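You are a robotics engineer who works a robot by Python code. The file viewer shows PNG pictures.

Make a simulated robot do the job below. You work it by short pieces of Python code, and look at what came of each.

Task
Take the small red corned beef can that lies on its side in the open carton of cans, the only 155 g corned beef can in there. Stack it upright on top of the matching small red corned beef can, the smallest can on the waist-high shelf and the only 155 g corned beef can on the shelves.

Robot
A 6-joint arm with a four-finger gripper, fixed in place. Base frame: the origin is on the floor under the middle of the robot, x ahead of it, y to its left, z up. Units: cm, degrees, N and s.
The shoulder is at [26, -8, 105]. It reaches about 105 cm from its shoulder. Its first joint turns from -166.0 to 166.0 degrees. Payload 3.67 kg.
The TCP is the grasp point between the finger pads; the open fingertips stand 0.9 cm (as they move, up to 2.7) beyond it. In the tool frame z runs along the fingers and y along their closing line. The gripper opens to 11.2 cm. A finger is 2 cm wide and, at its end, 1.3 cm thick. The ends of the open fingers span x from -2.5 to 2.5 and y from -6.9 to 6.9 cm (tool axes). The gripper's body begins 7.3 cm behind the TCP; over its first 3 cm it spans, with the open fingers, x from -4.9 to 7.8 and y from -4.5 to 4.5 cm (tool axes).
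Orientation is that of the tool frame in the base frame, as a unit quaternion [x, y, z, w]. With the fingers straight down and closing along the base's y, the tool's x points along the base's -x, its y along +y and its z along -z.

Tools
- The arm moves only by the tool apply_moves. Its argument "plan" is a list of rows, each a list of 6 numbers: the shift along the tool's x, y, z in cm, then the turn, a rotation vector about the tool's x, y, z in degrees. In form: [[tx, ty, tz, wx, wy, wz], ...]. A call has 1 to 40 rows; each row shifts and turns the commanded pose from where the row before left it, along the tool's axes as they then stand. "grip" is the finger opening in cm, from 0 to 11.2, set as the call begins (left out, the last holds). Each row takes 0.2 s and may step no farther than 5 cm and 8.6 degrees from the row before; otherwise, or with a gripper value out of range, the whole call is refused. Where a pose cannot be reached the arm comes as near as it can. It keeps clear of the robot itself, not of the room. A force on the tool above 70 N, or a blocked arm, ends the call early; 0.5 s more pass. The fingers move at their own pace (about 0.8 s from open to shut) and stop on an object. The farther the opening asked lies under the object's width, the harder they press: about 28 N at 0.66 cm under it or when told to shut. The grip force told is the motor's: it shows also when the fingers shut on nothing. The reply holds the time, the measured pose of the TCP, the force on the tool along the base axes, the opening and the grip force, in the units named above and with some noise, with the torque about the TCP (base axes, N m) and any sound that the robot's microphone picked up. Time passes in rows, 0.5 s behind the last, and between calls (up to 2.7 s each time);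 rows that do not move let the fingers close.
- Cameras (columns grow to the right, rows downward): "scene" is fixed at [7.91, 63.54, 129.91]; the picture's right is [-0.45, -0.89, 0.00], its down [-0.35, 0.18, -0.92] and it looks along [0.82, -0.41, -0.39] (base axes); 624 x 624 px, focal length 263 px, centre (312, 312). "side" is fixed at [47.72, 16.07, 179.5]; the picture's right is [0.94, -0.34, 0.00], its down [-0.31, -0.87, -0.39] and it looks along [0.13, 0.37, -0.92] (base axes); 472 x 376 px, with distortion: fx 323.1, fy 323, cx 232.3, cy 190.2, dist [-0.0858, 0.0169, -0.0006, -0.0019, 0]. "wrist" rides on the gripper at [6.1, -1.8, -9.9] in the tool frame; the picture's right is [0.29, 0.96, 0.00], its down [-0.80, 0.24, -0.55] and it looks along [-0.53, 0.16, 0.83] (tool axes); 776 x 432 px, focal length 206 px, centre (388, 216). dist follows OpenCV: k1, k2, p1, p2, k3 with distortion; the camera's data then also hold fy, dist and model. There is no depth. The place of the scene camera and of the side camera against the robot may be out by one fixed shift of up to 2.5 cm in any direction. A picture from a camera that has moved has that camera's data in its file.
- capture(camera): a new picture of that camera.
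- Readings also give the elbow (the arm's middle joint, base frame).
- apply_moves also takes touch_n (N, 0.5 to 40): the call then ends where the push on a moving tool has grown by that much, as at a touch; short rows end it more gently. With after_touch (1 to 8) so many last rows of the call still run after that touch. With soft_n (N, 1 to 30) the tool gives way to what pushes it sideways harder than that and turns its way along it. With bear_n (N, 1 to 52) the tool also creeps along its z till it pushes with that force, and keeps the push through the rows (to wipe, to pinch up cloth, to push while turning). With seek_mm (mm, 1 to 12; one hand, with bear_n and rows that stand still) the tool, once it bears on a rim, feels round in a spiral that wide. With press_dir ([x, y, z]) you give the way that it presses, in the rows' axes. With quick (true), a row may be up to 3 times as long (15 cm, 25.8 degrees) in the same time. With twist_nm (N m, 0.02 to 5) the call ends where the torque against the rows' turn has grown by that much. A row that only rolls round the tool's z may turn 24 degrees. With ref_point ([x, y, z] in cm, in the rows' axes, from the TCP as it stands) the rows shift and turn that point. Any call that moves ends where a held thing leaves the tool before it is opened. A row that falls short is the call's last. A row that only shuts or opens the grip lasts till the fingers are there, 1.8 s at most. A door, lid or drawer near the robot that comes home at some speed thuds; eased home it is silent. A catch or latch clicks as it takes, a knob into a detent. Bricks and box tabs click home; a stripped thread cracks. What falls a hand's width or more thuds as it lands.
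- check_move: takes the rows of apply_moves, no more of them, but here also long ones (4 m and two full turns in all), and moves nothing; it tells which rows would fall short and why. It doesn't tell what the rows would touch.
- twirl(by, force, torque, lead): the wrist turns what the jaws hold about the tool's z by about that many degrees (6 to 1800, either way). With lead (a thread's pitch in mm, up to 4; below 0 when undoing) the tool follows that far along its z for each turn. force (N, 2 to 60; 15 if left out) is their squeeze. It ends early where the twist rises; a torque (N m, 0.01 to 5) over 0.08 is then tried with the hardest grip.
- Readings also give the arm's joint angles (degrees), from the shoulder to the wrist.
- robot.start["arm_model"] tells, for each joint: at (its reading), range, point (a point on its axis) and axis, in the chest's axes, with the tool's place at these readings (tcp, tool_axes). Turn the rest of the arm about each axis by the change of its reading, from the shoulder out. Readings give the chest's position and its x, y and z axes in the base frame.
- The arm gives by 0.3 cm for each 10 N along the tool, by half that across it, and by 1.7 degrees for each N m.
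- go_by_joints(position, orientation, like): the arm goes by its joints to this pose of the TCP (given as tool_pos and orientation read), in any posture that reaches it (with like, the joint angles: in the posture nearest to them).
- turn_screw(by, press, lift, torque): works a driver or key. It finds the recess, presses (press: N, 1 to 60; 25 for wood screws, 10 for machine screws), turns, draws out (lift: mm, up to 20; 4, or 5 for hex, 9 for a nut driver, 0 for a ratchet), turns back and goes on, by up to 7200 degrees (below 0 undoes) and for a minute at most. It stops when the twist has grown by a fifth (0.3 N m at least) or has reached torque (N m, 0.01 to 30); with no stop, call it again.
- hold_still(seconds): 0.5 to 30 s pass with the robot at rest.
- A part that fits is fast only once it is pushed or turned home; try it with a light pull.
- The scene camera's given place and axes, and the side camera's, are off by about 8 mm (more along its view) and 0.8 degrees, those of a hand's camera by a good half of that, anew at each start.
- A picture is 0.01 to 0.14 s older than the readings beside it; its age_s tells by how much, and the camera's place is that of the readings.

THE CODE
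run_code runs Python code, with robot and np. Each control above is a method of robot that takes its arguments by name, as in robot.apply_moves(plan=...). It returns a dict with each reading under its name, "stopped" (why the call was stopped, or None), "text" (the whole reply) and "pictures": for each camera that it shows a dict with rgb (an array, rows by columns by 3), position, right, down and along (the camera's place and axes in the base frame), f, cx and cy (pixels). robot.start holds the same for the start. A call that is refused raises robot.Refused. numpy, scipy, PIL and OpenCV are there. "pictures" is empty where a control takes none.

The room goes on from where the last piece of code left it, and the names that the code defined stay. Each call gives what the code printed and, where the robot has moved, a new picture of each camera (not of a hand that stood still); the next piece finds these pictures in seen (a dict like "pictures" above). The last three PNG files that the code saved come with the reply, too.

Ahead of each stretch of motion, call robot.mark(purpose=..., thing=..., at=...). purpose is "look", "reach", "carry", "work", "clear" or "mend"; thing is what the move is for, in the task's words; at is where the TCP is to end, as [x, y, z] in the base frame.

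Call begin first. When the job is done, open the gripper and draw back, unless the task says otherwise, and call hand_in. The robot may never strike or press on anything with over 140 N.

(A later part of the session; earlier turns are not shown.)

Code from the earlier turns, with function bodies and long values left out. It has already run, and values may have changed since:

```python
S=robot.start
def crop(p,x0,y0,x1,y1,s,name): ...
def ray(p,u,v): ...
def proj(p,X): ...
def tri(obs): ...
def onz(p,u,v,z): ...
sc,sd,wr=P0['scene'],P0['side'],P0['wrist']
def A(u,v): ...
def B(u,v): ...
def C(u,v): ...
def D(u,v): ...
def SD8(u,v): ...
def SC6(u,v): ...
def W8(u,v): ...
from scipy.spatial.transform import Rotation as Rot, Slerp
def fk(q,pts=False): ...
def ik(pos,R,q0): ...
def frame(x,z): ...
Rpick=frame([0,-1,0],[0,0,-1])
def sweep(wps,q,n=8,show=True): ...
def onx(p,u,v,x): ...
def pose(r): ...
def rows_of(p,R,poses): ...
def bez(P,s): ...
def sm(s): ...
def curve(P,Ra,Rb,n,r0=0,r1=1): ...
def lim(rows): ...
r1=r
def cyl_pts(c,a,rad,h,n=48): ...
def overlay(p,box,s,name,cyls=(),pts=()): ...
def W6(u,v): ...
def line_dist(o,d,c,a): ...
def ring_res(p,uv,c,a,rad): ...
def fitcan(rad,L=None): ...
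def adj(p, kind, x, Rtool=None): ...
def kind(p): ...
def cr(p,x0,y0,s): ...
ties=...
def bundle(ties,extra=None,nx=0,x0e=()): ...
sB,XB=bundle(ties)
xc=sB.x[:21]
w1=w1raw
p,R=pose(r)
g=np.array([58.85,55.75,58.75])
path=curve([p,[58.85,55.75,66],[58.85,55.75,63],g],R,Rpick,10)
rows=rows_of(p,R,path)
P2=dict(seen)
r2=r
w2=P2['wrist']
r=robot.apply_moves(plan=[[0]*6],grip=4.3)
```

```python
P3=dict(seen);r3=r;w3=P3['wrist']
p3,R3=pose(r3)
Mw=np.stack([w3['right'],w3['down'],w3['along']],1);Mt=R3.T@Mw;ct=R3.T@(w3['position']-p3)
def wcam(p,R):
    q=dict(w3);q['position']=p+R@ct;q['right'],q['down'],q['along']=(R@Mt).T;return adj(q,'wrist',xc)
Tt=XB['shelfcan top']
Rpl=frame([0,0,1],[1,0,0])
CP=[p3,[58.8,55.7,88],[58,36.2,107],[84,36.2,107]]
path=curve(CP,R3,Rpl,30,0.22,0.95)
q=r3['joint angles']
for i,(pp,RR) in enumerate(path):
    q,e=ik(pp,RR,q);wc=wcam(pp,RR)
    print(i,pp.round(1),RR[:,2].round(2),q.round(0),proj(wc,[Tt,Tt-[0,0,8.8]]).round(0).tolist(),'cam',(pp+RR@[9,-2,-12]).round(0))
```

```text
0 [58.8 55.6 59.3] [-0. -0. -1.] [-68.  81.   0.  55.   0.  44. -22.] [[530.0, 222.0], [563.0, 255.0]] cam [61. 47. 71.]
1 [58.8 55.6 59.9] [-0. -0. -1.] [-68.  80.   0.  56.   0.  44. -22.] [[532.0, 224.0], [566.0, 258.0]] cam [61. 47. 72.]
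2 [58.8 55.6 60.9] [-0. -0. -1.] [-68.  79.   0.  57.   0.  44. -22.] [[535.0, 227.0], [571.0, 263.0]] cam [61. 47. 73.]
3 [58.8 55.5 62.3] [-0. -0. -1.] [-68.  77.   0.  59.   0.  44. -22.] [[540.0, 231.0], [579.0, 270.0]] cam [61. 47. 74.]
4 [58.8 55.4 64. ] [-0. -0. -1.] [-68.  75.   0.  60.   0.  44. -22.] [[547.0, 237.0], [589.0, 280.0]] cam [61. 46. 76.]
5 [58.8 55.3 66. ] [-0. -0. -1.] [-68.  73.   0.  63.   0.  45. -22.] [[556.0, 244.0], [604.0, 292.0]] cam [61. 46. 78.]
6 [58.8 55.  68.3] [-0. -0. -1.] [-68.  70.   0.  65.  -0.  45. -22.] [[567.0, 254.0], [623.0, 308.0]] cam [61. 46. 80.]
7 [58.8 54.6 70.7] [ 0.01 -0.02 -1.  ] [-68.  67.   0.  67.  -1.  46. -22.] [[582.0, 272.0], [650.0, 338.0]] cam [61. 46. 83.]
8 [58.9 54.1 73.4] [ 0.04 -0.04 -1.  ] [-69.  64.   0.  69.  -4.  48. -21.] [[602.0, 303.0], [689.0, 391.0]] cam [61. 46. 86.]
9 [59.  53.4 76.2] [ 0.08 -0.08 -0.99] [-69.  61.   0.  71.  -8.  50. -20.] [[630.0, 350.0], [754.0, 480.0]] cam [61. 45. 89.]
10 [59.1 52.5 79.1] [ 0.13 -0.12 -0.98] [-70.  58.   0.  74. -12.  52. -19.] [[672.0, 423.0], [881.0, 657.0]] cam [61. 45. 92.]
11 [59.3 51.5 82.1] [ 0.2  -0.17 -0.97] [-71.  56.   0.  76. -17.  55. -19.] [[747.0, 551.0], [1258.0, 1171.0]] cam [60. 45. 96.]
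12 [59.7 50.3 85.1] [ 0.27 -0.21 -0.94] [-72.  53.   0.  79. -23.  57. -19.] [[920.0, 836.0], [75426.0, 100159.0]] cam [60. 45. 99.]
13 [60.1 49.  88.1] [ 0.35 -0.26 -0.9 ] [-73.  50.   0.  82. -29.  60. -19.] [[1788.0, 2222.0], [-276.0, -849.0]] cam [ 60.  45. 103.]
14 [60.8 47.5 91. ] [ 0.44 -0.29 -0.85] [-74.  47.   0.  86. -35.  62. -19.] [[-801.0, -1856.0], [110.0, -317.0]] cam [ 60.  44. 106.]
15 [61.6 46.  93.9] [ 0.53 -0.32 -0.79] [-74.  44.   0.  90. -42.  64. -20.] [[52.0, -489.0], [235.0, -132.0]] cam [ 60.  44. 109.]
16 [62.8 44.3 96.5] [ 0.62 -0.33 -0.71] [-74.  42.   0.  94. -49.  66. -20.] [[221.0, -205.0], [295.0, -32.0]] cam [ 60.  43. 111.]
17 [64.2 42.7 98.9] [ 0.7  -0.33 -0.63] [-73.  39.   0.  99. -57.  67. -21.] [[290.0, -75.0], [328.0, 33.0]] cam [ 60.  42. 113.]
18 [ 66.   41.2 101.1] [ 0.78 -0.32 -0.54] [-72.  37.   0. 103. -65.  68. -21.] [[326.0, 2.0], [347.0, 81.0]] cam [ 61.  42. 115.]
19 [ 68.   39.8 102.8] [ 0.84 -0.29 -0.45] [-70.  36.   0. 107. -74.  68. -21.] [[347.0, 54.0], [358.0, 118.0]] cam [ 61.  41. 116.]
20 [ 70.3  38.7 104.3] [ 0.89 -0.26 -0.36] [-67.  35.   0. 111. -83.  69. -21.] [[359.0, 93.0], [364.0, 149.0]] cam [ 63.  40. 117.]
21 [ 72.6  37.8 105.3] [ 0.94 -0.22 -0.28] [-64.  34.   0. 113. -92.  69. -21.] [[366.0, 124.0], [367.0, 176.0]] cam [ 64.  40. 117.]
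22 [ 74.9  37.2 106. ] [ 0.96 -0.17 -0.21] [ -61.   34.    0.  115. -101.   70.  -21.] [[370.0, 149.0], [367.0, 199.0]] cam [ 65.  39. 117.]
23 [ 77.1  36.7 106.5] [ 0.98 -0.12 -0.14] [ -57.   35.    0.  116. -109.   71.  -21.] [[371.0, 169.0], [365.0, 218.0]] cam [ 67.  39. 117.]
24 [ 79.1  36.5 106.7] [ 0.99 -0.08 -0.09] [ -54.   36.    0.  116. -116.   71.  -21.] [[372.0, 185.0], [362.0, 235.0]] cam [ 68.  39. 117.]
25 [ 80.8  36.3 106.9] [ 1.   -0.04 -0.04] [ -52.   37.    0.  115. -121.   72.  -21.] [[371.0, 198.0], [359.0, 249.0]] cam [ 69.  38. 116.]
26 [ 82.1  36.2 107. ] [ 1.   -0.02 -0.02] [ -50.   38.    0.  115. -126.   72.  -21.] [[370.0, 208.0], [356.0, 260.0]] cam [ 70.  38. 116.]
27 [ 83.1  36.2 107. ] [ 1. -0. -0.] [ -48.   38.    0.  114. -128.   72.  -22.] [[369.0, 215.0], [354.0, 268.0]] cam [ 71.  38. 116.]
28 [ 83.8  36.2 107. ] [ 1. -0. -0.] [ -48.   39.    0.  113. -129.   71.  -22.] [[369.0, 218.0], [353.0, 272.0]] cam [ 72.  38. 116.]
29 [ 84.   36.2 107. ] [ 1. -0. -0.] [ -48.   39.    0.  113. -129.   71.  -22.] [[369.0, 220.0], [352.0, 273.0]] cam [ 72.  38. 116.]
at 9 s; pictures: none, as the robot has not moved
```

```python
dense=[(p3,R3)]+curve(CP,R3,Rpl,600,0.22,0.95)
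def retime(dense,n):
    # even pace in a mix of shift and turn, eased at both ends
    d=[0]+[np.hypot(np.linalg.norm(b[0]-a[0]),0.55*np.degrees(Rot.from_matrix(a[1].T@b[1]).magnitude())) for a,b in zip(dense[:-1],dense[1:])]
    L=np.cumsum(d);L/=L[-1]
    Ps=np.array([x[0] for x in dense]);sl=Slerp(np.arange(len(dense)),Rot.from_matrix([x[1] for x in dense]))
    out=[]
    for t in np.linspace(0,1,n+1)[1:]:
        k=np.interp(sm(t),L,np.arange(len(dense)))
        out.append((np.array([np.interp(k,np.arange(len(dense)),Ps[:,j]) for j in range(3)]),sl(k).as_matrix()))
    return out
k=392
print(dense[k][0],proj(wcam(*dense[k]),[Tt,Tt-[0,0,8.8]]))
path=retime(dense[:k+1],24)
rows=rows_of(p3,R3,path);print(lim(rows))
print(robot.check_move(plan=rows)['text'])
robot.mark(purpose='carry',thing='small red corned beef can, onto the matching can on the shelf',at=[92.5,36.2,104.7])
r=robot.apply_moves(plan=rows)
print(r['text'])
```

```text
[ 67.16830527  40.35931504 102.18016038] [[339.69379133  35.29709004]
 [354.49431326 104.33548253]]
(np.float64(3.05), np.float64(5.91))
every row is in reach
t: 14.7
tool_pos: [67.16, 40.27, 102.03]
orientation: [0.808, -0.3, 0.507, -0.002]
force: [-0.3, -0.2, -1.9]
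ft_torque: [0.0, 0.05, -0.01]
gripper_width: 5.18
gripper_force: 23.3
joint angles: [-70.8, 35.8, 0.0, 106.8, -70.7, 67.9, -20.4]
elbow: [35.17, 18.44, 137.03]
joints allow a turn about the tool's z of: [190.0, -150.0]
chest position: [26.19, 0.13, 104.89]
chest axes: [[1.0, 0.0, -0.0014], [0.0, 1.0, -0.0012], [0.0014, 0.0012, 1.0]]
at 15 s; pictures: scene, wrist, side
```

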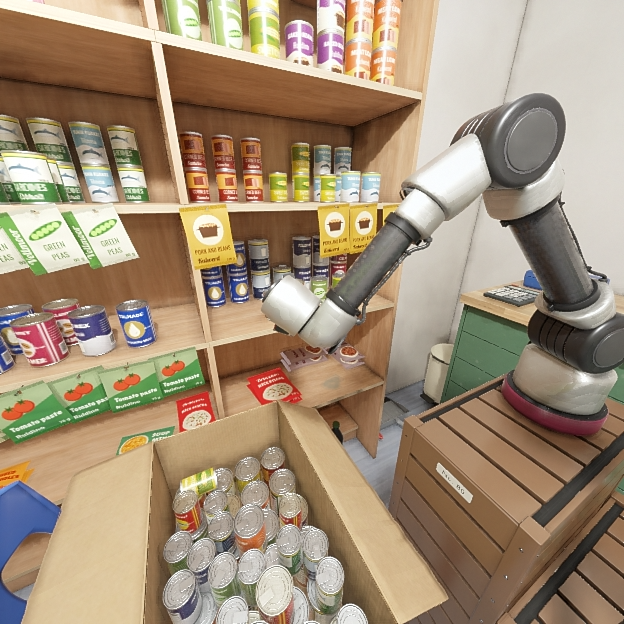

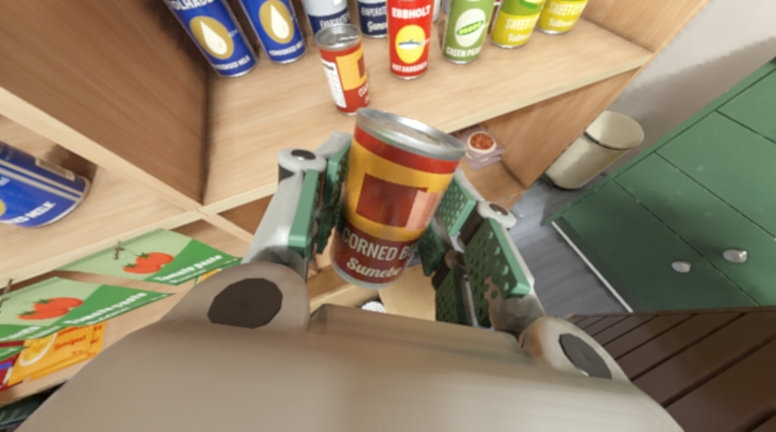

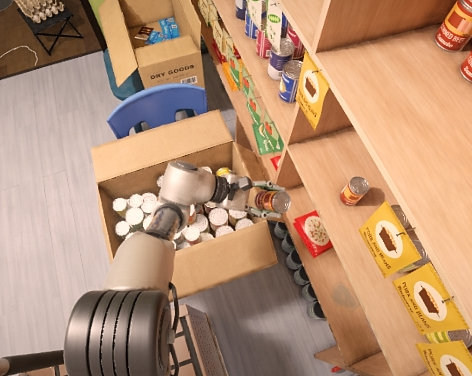

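```python
P4=dict(seen);r4=r;w4=P4['wrist'];sd4=P4['side']
crop(w4,300,10,400,125,9,'a.png')
crop(w4,310,90,490,310,5,'b.png')
crop(sd4,235,165,385,230,9,'c.png')
```

```text
at 15 s; pictures: a.png, b.png, c.png
```

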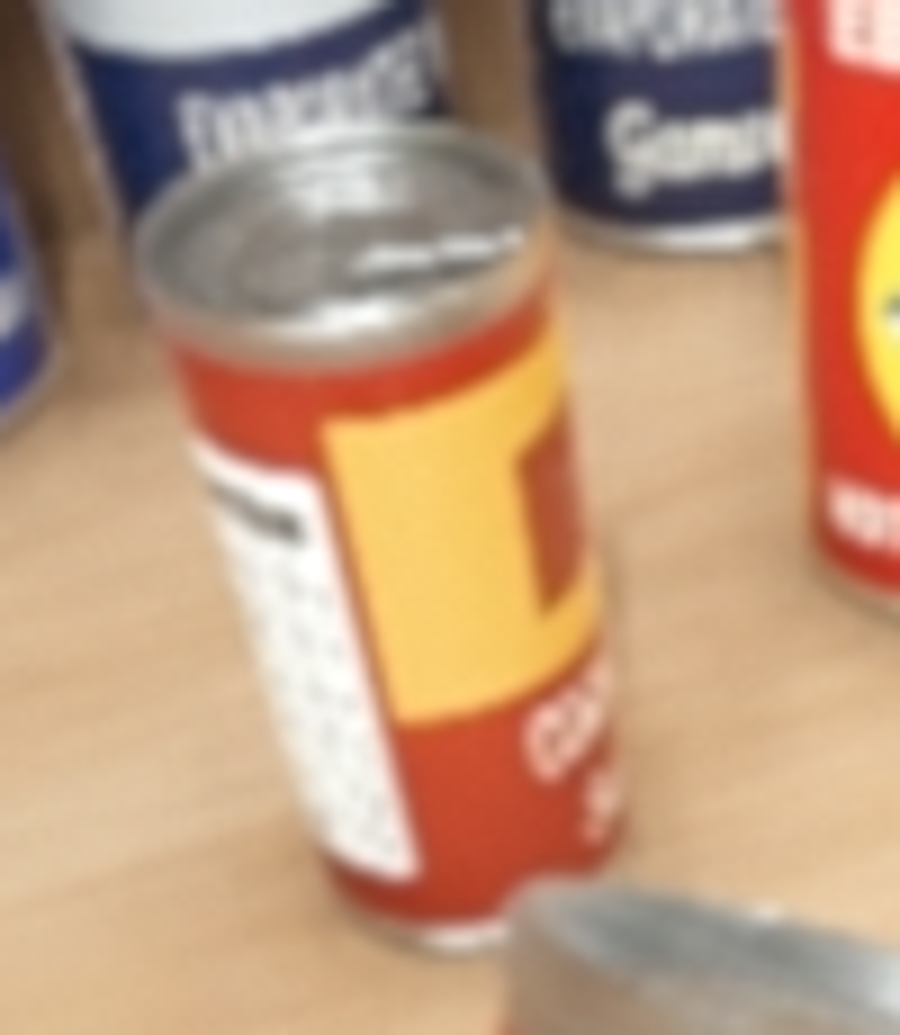

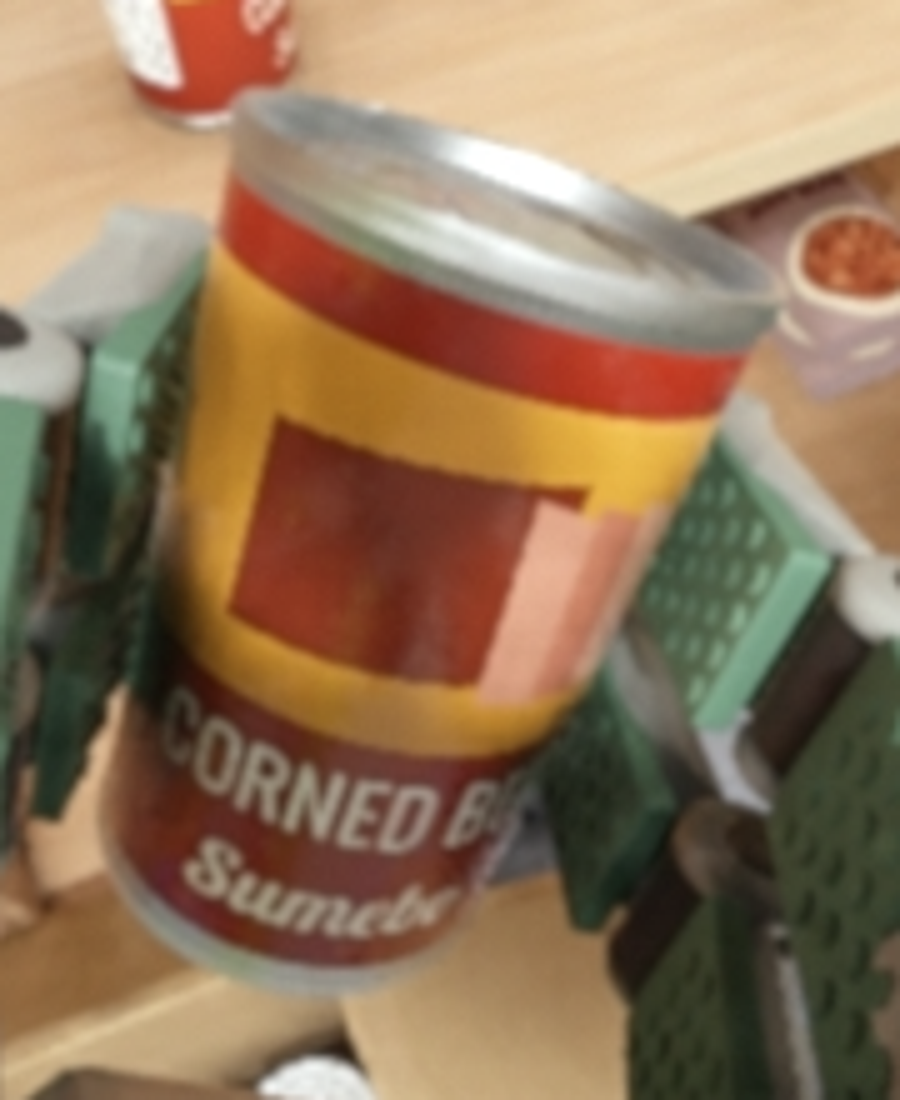

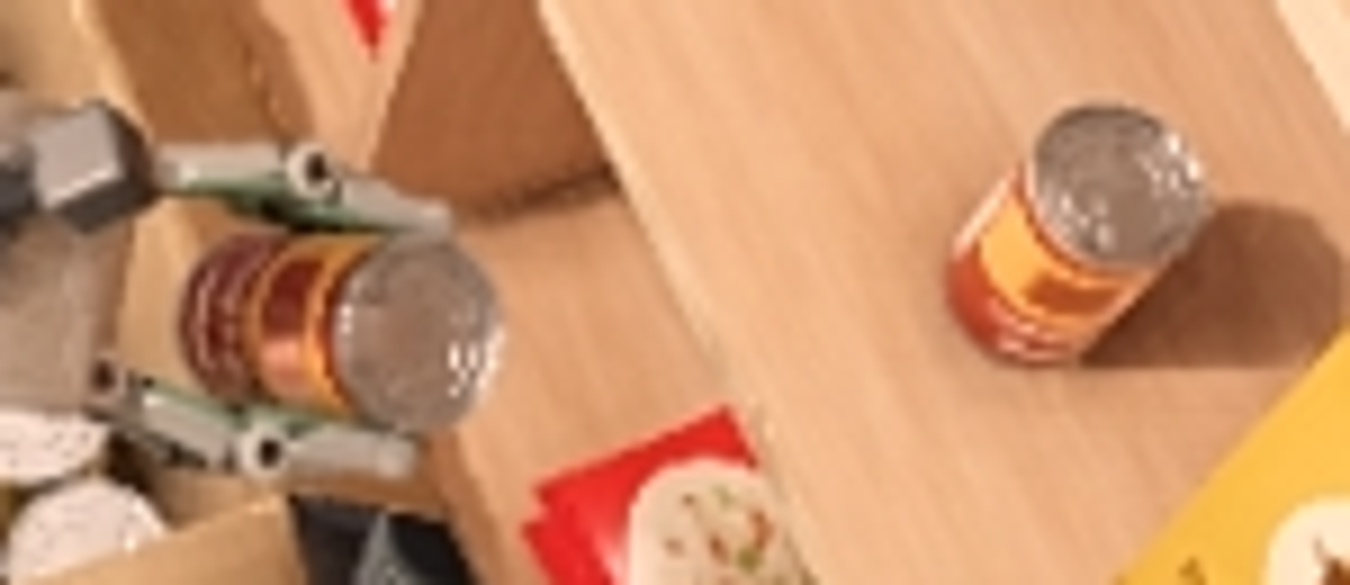

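```python
p4,R4=pose(r4)
H=cr(w4,310,90,5);Tg=cr(w4,300,10,9);SDc=cr(sd4,235,165,9);L2=cr(w2,310,90,5);L1=cr(w1,320,50,6)
# (object, feature, [points]); features: side, top, bot, lt, yt, yb, lb
obs=[
('held4','lt',H,[(300,225),(400,275),(500,312),(600,340),(700,353)]),
('held4','yt',H,[(250,276),(300,310),(400,358),(500,393),(600,415),(700,419)]),
('held4','yb',H,[(190,658),(250,705),(350,742),(450,758),(520,753)]),
('held4','lb',H,[(200,932),(260,958),(340,968),(400,958)]),
('held4','side',H,[(228,185),(205,285),(180,440),(125,690),(105,790),(750,352),(718,420),(672,510),(620,625),(575,700)]),
('held4','top',H,[(250,90),(350,103),(450,130),(550,168),(650,208),(750,258)]),
('held4','bot',H,[(125,885),(200,960),(320,997),(420,965)]),
('held4','top',SDc,[(420,238),(480,268),(503,335),(480,400),(420,432)]),
('held4','bot',SDc,[(182,320),(195,265),(200,370)]),
('tgt','lt',Tg,[(230,365),(310,372),(400,358),(480,326)]),
('tgt','yt',Tg,[(335,425),(400,415),(480,385),(535,345)]),
('tgt','yb',Tg,[(400,725),(470,712),(540,682),(580,650)]),
('tgt','lb',Tg,[(400,922),(460,925)]),
('tgt','side',Tg,[(170,360),(195,450),(250,630),(320,850),(560,290),(590,500),(615,700),(628,810)]),
('tgt','top',Tg,[(135,245),(165,195),(250,150),(350,122),(430,118),(500,140),(545,185)]),
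('tgt','bot',Tg,[(340,905),(400,945),(460,953)]),
('tgt','top',SDc,[(1110,102),(1180,130),(1213,195),(1190,245),(1030,175),(1050,122)]),
('tgt','bot',SDc,[(948,280),(975,335),(1030,365)]),
('lying','side',L1,[(276,255),(240,430),(208,600),(186,730),(610,355),(575,452),(545,530),(495,680),(462,785)]),
('lying','top',L1,[(295,186),(410,222),(530,268),(625,312)]),
('lying','bot',L1,[(200,788),(232,812),(300,840),(380,851),(435,840)]),
('lying','yt',L1,[(290,295),(380,335),(530,382),(580,388)]),
('lying','yb',L1,[(240,560),(320,605),(420,635),(490,640)]),
('lying','side',L2,[(225,185),(150,570),(105,790),(752,355),(718,420),(672,510),(620,625),(575,705)]),
('lying','top',L2,[(260,82),(350,93),(450,122),(650,205),(750,250)]),
('lying','bot',L2,[(125,885),(200,965),(320,1002),(420,975)]),
('lying','yt',L2,[(250,276),(300,310),(400,358),(500,393),(600,415),(700,419)]),
('lying','yb',L2,[(190,655),(250,705),(350,742),(450,760),(520,755)]),
]
OB=[(o,f,c(0,0)[0],np.array([c(*uv)[1:] for uv in pts])) for o,f,c,pts in obs]
def unit(a): a=np.array(a,float);return a/np.linalg.norm(a)
def ring_sd(p,uv,c,a,rad):
    T,_=cyl_pts(c,a,rad,0,181);q=proj(p,T);A_=q[:-1];Dv=q[1:]-A_
    t=np.clip(((uv[:,None]-A_)*Dv).sum(2)/(Dv*Dv).sum(1),0,1)
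    e=uv[:,None]-(A_+t[...,None]*Dv);dd=np.linalg.norm(e,axis=2);j=dd.argmin(1);i=np.arange(len(uv))
    return dd[i,j]*np.sign(Dv[j,0]*e[i,j,1]-Dv[j,1]*e[i,j,0])
def unpack(e):
    d=dict(r=e[0],rr=e[1],top=e[2]/2,bot=-e[2]/2,lt=e[3],yt=e[4],yb=e[5],lb=e[6])
    hc=e[7:10];ha=unit([1,e[10],e[11]])
    ob={'held4':(p4+R4@hc,R4@ha),'tgt':(e[12:15],np.array([0,0,1.])),'lying':(e[15:18],unit([e[18],-1,e[19]]))}
    return d,ob,hc,ha
def extra(cam,e):
    d,ob,hc,ha=unpack(e);res=[(d['r']-2.64)/.05,(d['rr']-d['r']-.06)/.04,(hc[1])/.05,ha[1]/.006,e[19]/.01]
    for o,f,p,uv in OB:
        c,a=ob[o];q=cam(p);sg=.45 if kind(p)=='wrist' else .3
        if f=='side':
            res+=[(line_dist(*ray(q,*x),c,a)-d['r'])*q['f']/np.linalg.norm(c-q['position'])/.6 for x in uv]
        else:
            res+=list(ring_sd(q,uv,c+a*d[f],a,d['rr'] if f in('top','bot') else d['r'])/sg)
    return res
e0=[2.64,2.7,8.8,3.9,3.2,-1.0,-3.9, 0,0,.8,0,0, 92.5,36.2,95.8, 58.8,55.8,58.2,0,0]
ties2={k:v for k,v in ties.items()}
ties2['shelf div edge']=ties['shelf div edge']+[(w4,201,207)]
sB,XB=bundle(ties2,extra,20,e0)
xc=sB.x[:21];e=sB.x[24:44];d,ob,hc,ha=unpack(e)
print(xc[:3].round(2),xc[3:].reshape(3,6).round(2),sB.x[21:24].round(2),np.sqrt(np.mean(sB.fun**2)))
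print({k:round(v,2) for k,v in d.items()},hc.round(2),ha.round(4),ob)
cov=np.linalg.inv(sB.jac.T@sB.jac);print(np.sqrt(np.diag(cov))[24:44].round(3))
Lc=e[2]
overlay(adj(w4,'wrist',xc),(300,10,490,310),4,'a.png',[(*ob['tgt'],d['rr'],Lc),(*ob['held4'],d['rr'],Lc)])
overlay(adj(sd4,'side',xc),(235,165,385,230),9,'b.png',[(*ob['tgt'],d['rr'],Lc),(*ob['held4'],d['rr'],Lc)])
overlay(adj(P3['scene'],'scene',xc),(245,275,305,330),14,'c.png',[(*ob['tgt'],d['rr'],Lc)])
```

```text
[ 0.3  -0.54 -0.1 ] [[ 0.12 -0.17 -0.09 -0.2   0.46  0.12]
 [ 0.05  0.01  0.49 -0.45  0.14  0.2 ]
 [ 0.01  0.09  0.68 -0.16  0.11  0.51]] [ 0.92  5.64 -0.02] 0.8719242440035128
{'r': np.float64(2.62), 'rr': np.float64(2.66), 'top': np.float64(4.35), 'bot': np.float64(-4.35), 'lt': np.float64(3.84), 'yt': np.float64(3.23), 'yb': np.float64(-0.56), 'lb': np.float64(-3.91)} [-0.27  0.2   1.19] [1.     0.0062 0.0064] {'held4': (array([ 67.95913804,  39.8833428 , 101.16689134]), array([ 0.30803224, -0.49388296,  0.81313945])), 'tgt': (array([92.18887925, 36.27574686, 95.84775715]), array([0., 0., 1.])), 'lying': (array([58.75096954, 55.72839092, 58.14551218]), array([-0.00356097, -0.99999132,  0.00216319]))}
[0.013 0.021 0.039 0.024 0.022 0.02  0.035 0.051 0.027 0.139 0.003 0.004
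 0.162 0.057 0.12  0.027 0.05  0.14  0.003 0.004]
at 15 s; pictures: a.png, b.png, c.png
```

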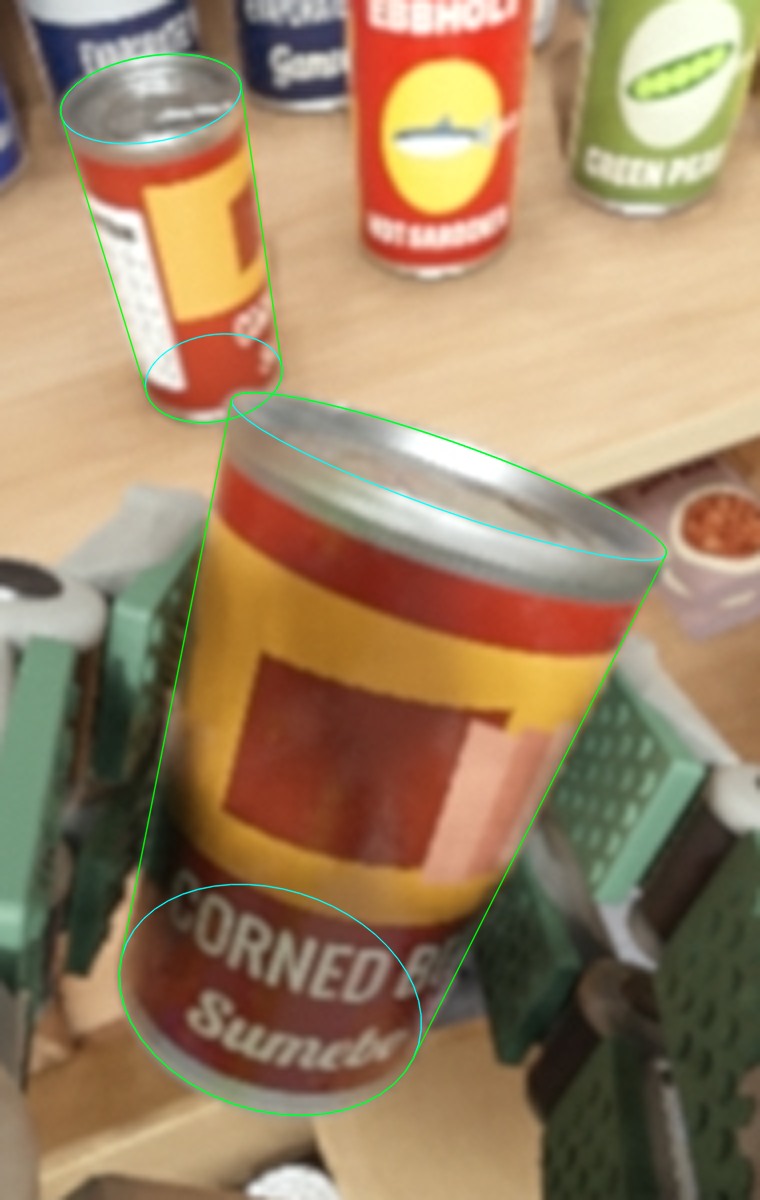

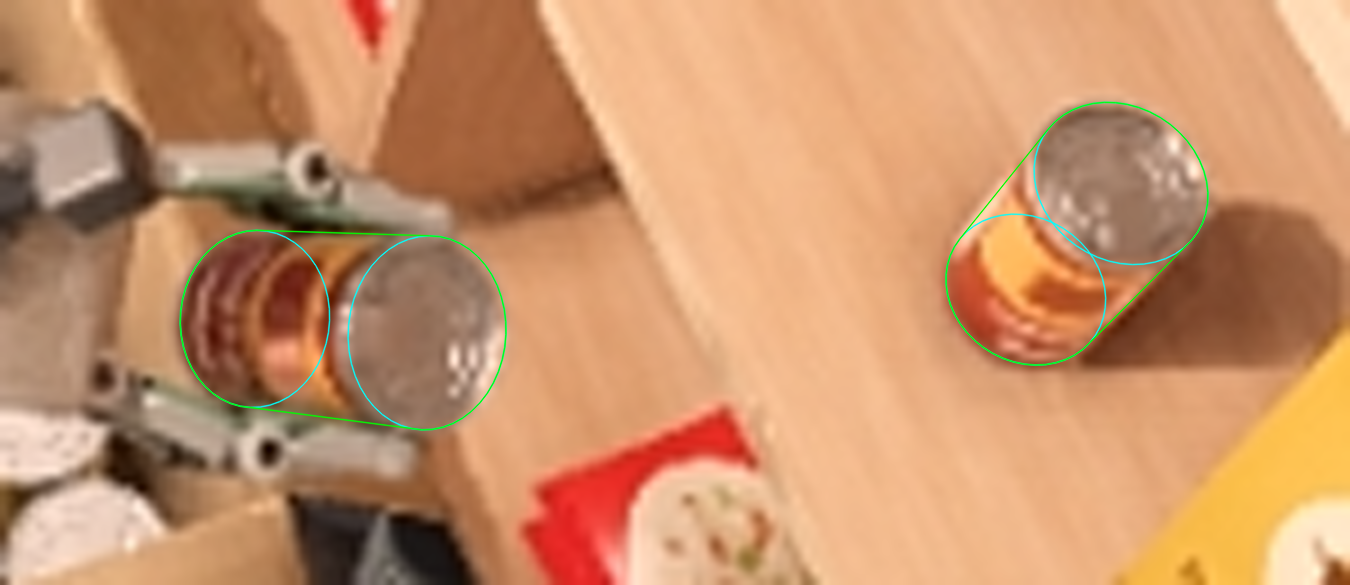

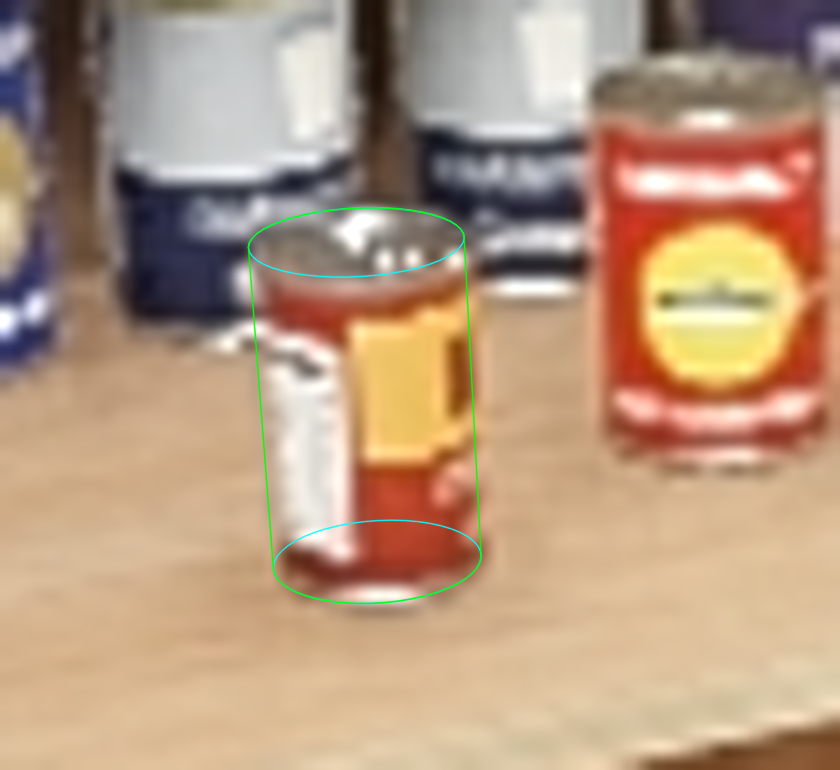

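```python
for rr_,w in ((S,wr),(r1,w1),(r2,w2),(r3,w3),(r4,w4)):
    pp,RR=pose(rr_);M=np.stack([w['right'],w['down'],w['along']],1)
    pf,Rf=fk(rr_['joint angles'])
    print((RR.T@(w['position']-pp)).round(2),np.degrees(Rot.from_matrix((RR.T@M)@Mt.T).as_rotvec()).round(2),'fk',(pf-pp).round(2),np.degrees(Rot.from_matrix(Rf@RR.T).as_rotvec()).round(2))
print(r4['tool_pos'],r4['orientation'])
```

```text
[ 5.99 -1.9  -9.87] [-0.04 -0.01 -0.02] fk [-0.07 -0.09  0.09] [0.2  0.01 0.1 ]
[ 6.18 -1.76 -9.92] [0.09 0.04 0.1 ] fk [-0.21 -0.04  0.36] [ 0.14 -0.21  0.12]
[ 6.12 -1.76 -9.95] [0.12 0.06 0.13] fk [-0.13 -0.05  0.2 ] [ 0.13 -0.08  0.13]
[ 6.13 -1.85 -9.87] [ 0. -0.  0.] fk [-0.08 -0.06  0.19] [ 0.06 -0.14  0.16]
[ 5.98 -1.64 -9.75] [0.06 0.15 0.05] fk [-0.11 -0.18  0.01] [-0.05 -0.04 -0.02]
[67.16, 40.27, 102.03] [0.808, -0.3, 0.507, -0.002]
at 15 s; pictures: none, as the robot has not moved
```

```python
cts=[];Ms=[]
for rr_,w in ((S,wr),(r1,w1),(r2,w2),(r3,w3),(r4,w4)):
    pp,RR=pose(rr_);M=np.stack([w['right'],w['down'],w['along']],1)
    cts.append(RR.T@(w['position']-pp));Ms.append(RR.T@M)
ctm=np.mean(cts,0);Mtm=Rot.from_matrix(Ms).mean().as_matrix()
def wpose(w):
    M=Rot.from_matrix(np.stack([w['right'],w['down'],w['along']],1)).as_matrix();R=M@Mtm.T
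    return w['position']-R@ctm,R
p4,R4=wpose(w4);tp0,Rt0=wpose(wr)
sB,XB=bundle(ties2,extra,20,e)
xc=sB.x[:21];e=sB.x[24:44];d,ob,hc,ha=unpack(e)
print(xc[:3].round(2),xc[3:].reshape(3,6).round(2),sB.x[21:24].round(2),np.sqrt(np.mean(sB.fun**2)))
print({k:round(v,2) for k,v in d.items()},hc.round(2),ha.round(4),ob)
zs=ob['tgt'][0][2]-4.4
scA=adj(P3['scene'],'scene',xc)
b=onz(scA,245+720/14-.5,275+430/14-.5,zs);print('sardine',b,onx(scA,245+710/14-.5,275+88/14-.5,b[0]),onz(adj(w4,'wrist',xc),409,67,zs))
```

```text
[ 0.34 -0.59 -0.14] [[ 0.18 -0.21  0.   -0.26  0.33  0.14]
 [ 0.01 -0.03  0.64 -0.42  0.14  0.18]
 [-0.11  0.12  0.78 -0.16  0.2   0.47]] [ 0.97  5.62 -0.02] 0.8345283292589329
{'r': np.float64(2.62), 'rr': np.float64(2.66), 'top': np.float64(4.35), 'bot': np.float64(-4.35), 'lt': np.float64(3.84), 'yt': np.float64(3.23), 'yb': np.float64(-0.56), 'lb': np.float64(-3.92)} [-0.3  -0.01  1.12] [1.     0.0049 0.0084] {'held4': (array([ 68.01134805,  39.96890897, 101.06087754]), array([ 0.30887492, -0.49275156,  0.8135061 ])), 'tgt': (array([92.24531296, 36.36055173, 95.73408758]), array([0., 0., 1.])), 'lying': (array([58.81676098, 55.83942632, 58.07911529]), array([-0.0019887, -0.999996 ,  0.0020106]))}
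sardine [96.75642866 24.75300367 91.33408758] [ 96.8  24.8 101.3] [97.25574665 24.48623141 91.33408758]
at 15 s; pictures: none, as the robot has not moved
```

```python
def level(ha):
    ax=np.cross(ha,[1,0,0]);return Rpl@Rot.from_rotvec(ax).as_matrix()
Rf=level(ha);print(Rf@ha)
Tc=ob['tgt'][0].copy()
hov=Tc+[0,0,8.8+1.5]-Rf@hc
print(hov)
dn=[(p4,R4)]+curve([p4,[72,36.8,106.8],[80,36.36,107.6],hov],R4,Rf,400,-0.15,0.62)
dn[1:]=[(a,b) for a,b in dn[1:]]
# rotation progress tied to path length, done before the shelf front
ss=np.linspace(0,1,300);sl=Slerp([0,1],Rot.from_matrix([R4,Rf]))
dn=[(bez([p4,[72,36.8,106.8],[80,36.36,107.6],hov],s),sl(1-(1-min(s/0.8,1))**2).as_matrix()) for s in ss]
path=retime(dn,17)
for pp,RR in path[::2]: print(pp.round(1),(pp+RR@(hc-4.4*ha)).round(1))
rows=rows_of(p4,R4,path);print(lim(rows))
print(robot.check_move(plan=rows)['text'])
robot.mark(purpose='carry',thing='small red corned beef can, onto the matching can on the shelf',at=(hov-[0,0,1.5]).round(1).tolist())
r=robot.apply_moves(plan=rows)
print(r['text'])
```

```text
[ 1.29964729e-07 -7.56102492e-08  1.00000000e+00]
[ 91.1191418   36.35551829 106.32660525]
[ 67.3  40.1 101.9] [66.8 42.  97.6]
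[ 67.9  39.7 102.6] [67.6 41.4 98.1]
[ 69.3  38.9 103.7] [69.2 40.2 99. ]
[ 71.6  38.1 104.9] [ 71.9  38.9 100.2]
[ 75.1  37.3 106.1] [ 75.8  37.6 101.3]
[ 80.2  36.7 106.8] [ 81.2  36.7 102.1]
[ 85.7  36.4 106.8] [ 86.8  36.4 102.1]
[ 89.6  36.4 106.5] [ 90.8  36.4 101.8]
[ 91.1  36.4 106.3] [ 92.2  36.4 101.6]
(np.float64(2.86), np.float64(5.28))
every row is in reach
t: 18.4
tool_pos: [91.1, 36.52, 106.33]
orientation: [0.706, 0.0, 0.708, 0.001]
force: [-0.5, -0.4, -2.9]
ft_torque: [0.0, 0.01, 0.0]
gripper_width: 5.18
gripper_force: 23.2
joint angles: [-42.8, 43.7, 0.0, 103.0, -132.0, 66.5, -24.1]
elbow: [49.58, 14.09, 132.72]
joints allow a turn about the tool's z of: [190.0, -140.0]
chest position: [26.23, 0.14, 104.95]
chest axes: [[1.0, -0.0001, -0.0017], [0.0001, 1.0, -0.0009], [0.0017, 0.0009, 1.0]]
at 18 s; pictures: scene, wrist, side
```

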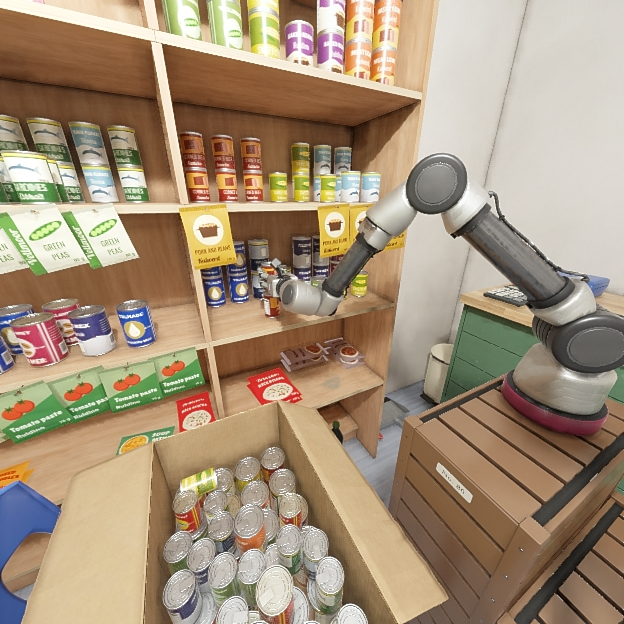

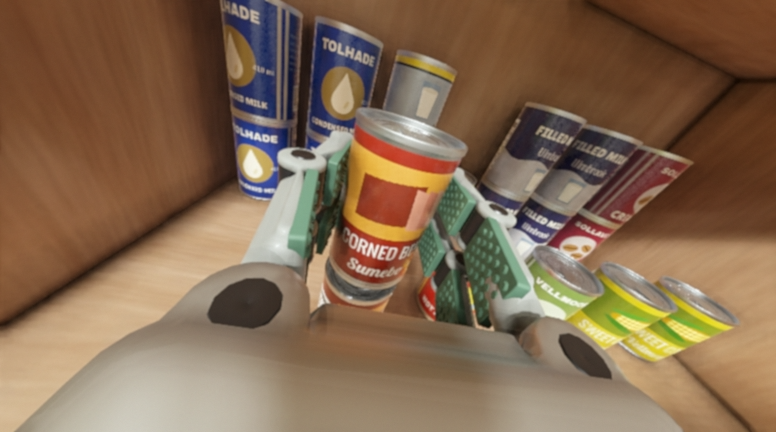

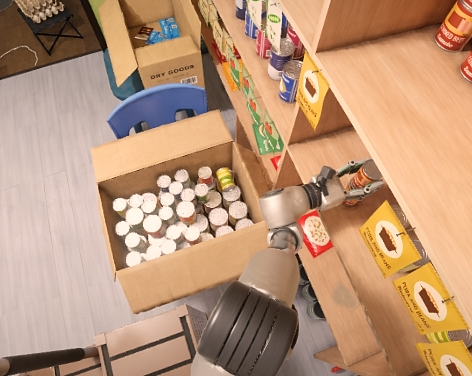

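```python
P5=dict(seen);r5=r;w5=P5['wrist'];sd5=P5['side']
p5,R5=wpose(w5);print(p5,R5@ha,p5+R5@hc, Tc)
held=(p5+R5@hc,R5@ha,d['rr'],8.7);tg=(Tc,[0,0,1],d['rr'],8.7)
crop(w5,305,225,425,325,9,'a.png')
overlay(adj(w5,'wrist',xc),(305,95,485,325),5,'b.png',[held,tg])
overlay(adj(sd5,'side',xc),(325,145,400,215),13,'c.png',[held,tg])
```

```text
[ 90.79785732  36.42669844 106.31014478] [ 0.00510507 -0.00590379  0.99996954] [ 91.92253009  36.4304024  106.01189852] [92.24531296 36.36055173 95.73408758]
at 18 s; pictures: a.png, b.png, c.png
```

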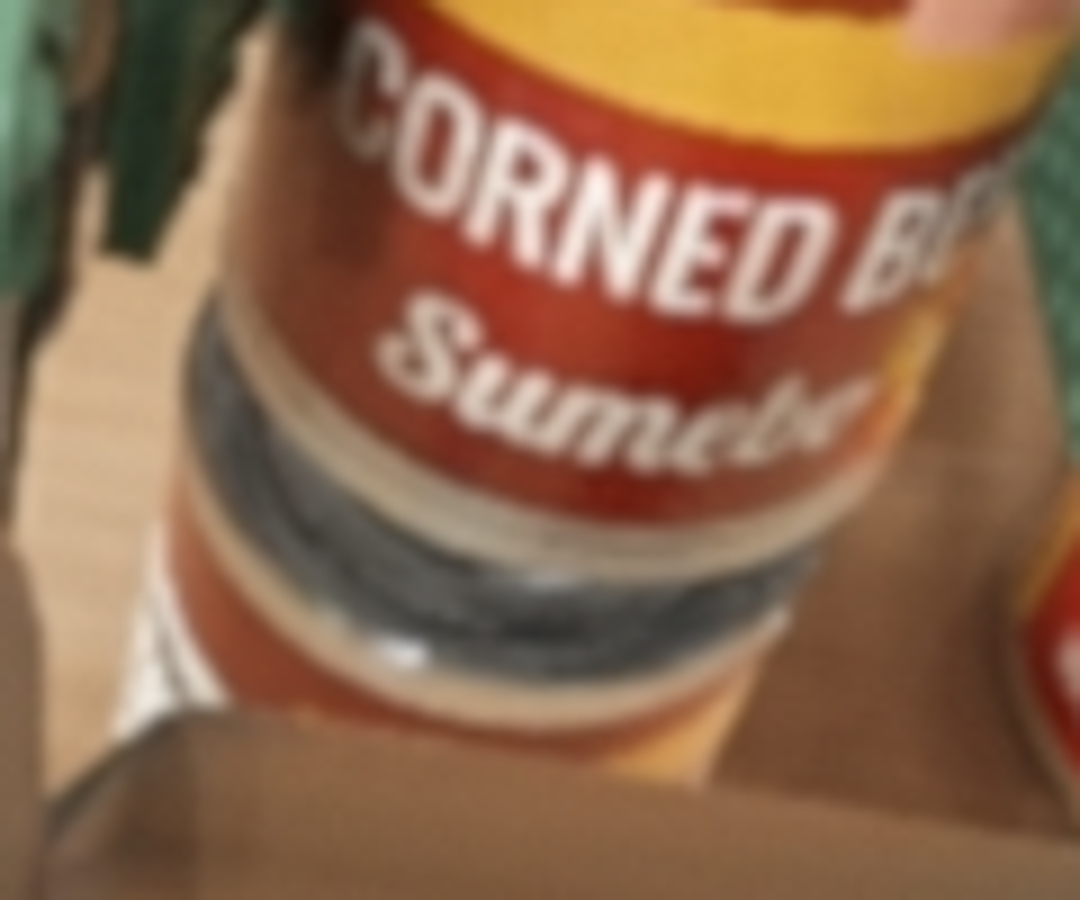

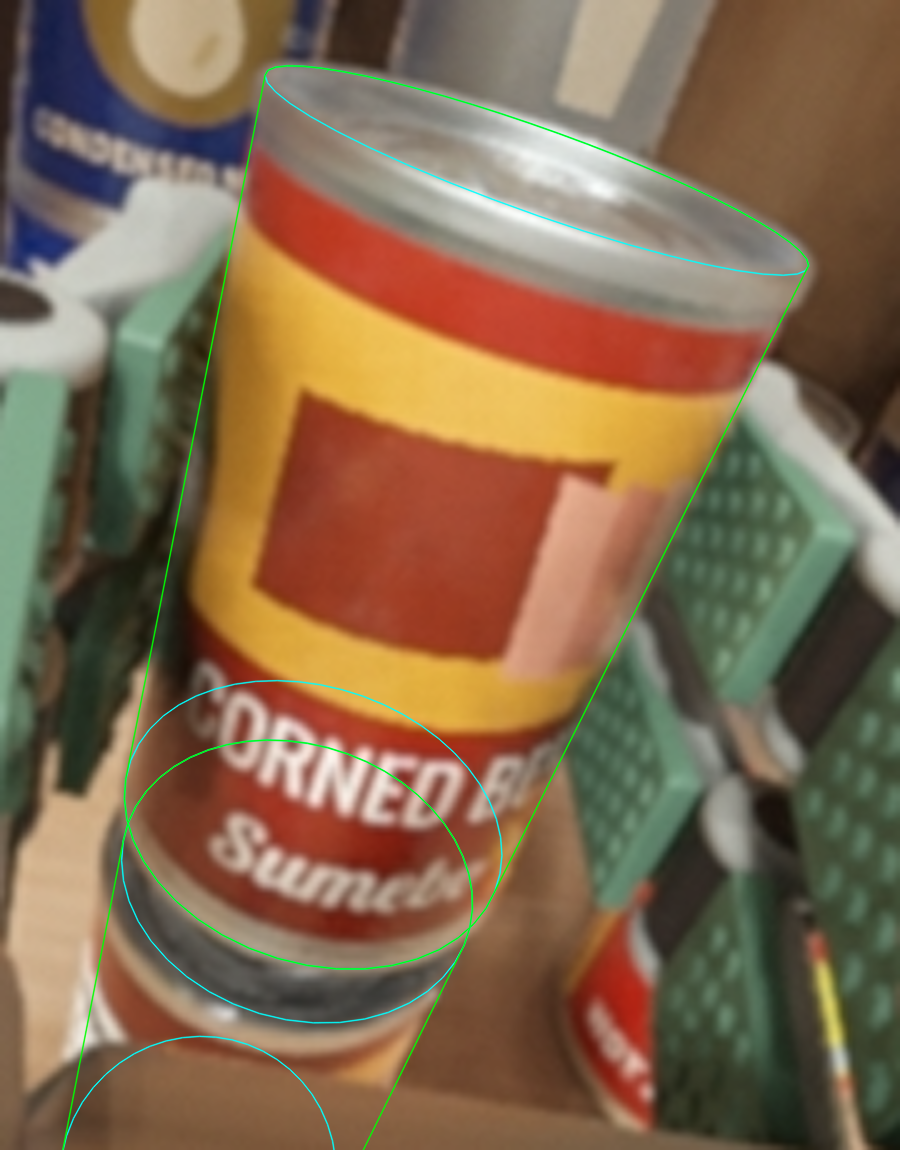

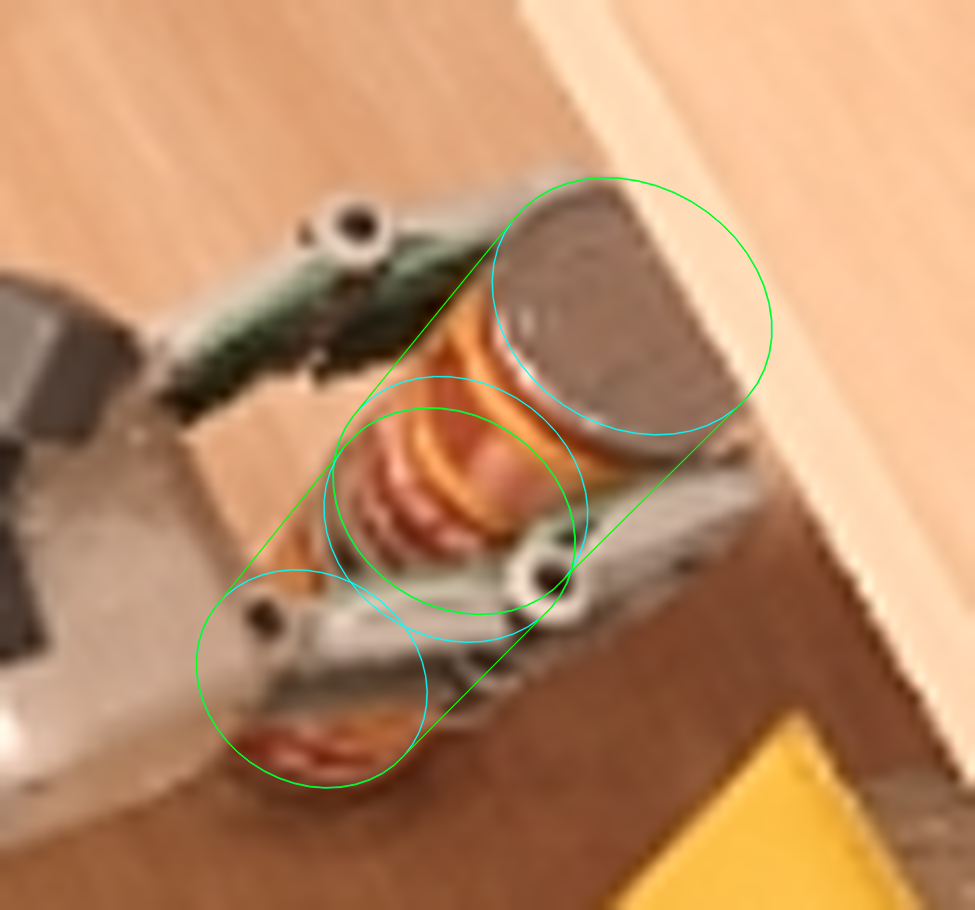

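```python
def avgcap(cam,n=8):
    ps=[];rs=[]
    for i in range(n):
        c=robot.capture(camera=cam);ps.append(c['pictures'][cam]);rs.append(c)
    q=dict(ps[0]);q['rgb']=np.mean([p['rgb'].astype(float) for p in ps],0).round().astype(np.uint8)
    for k_ in ('position','right','down','along'): q[k_]=np.mean([p[k_] for p in ps],0)
    return q,ps,rs
w5a,ps,rs=avgcap('wrist',8)
print(np.array([wpose(p)[0] for p in ps]).round(2))
print([c.get('tool_pos') for c in rs],[c.get('t') for c in rs])
sd5a,_,_=avgcap('side',4);sc5a,_,_=avgcap('scene',4)
crop(w5a,305,225,425,325,9,'a.png')
crop(sd5a,325,145,400,215,13,'b.png')
crop(sc5a,240,250,310,325,13,'c.png')
```

```text
[[ 90.8   36.43 106.31]
 [ 90.8   36.43 106.31]
 [ 90.8   36.43 106.31]
 [ 90.8   36.43 106.31]
 [ 90.8   36.43 106.31]
 [ 90.8   36.43 106.31]
 [ 90.8   36.43 106.31]
 [ 90.8   36.43 106.31]]
[None, None, None, None, None, None, None, None] [None, None, None, None, None, None, None, None]
at 18 s; pictures: a.png, b.png, c.png
```

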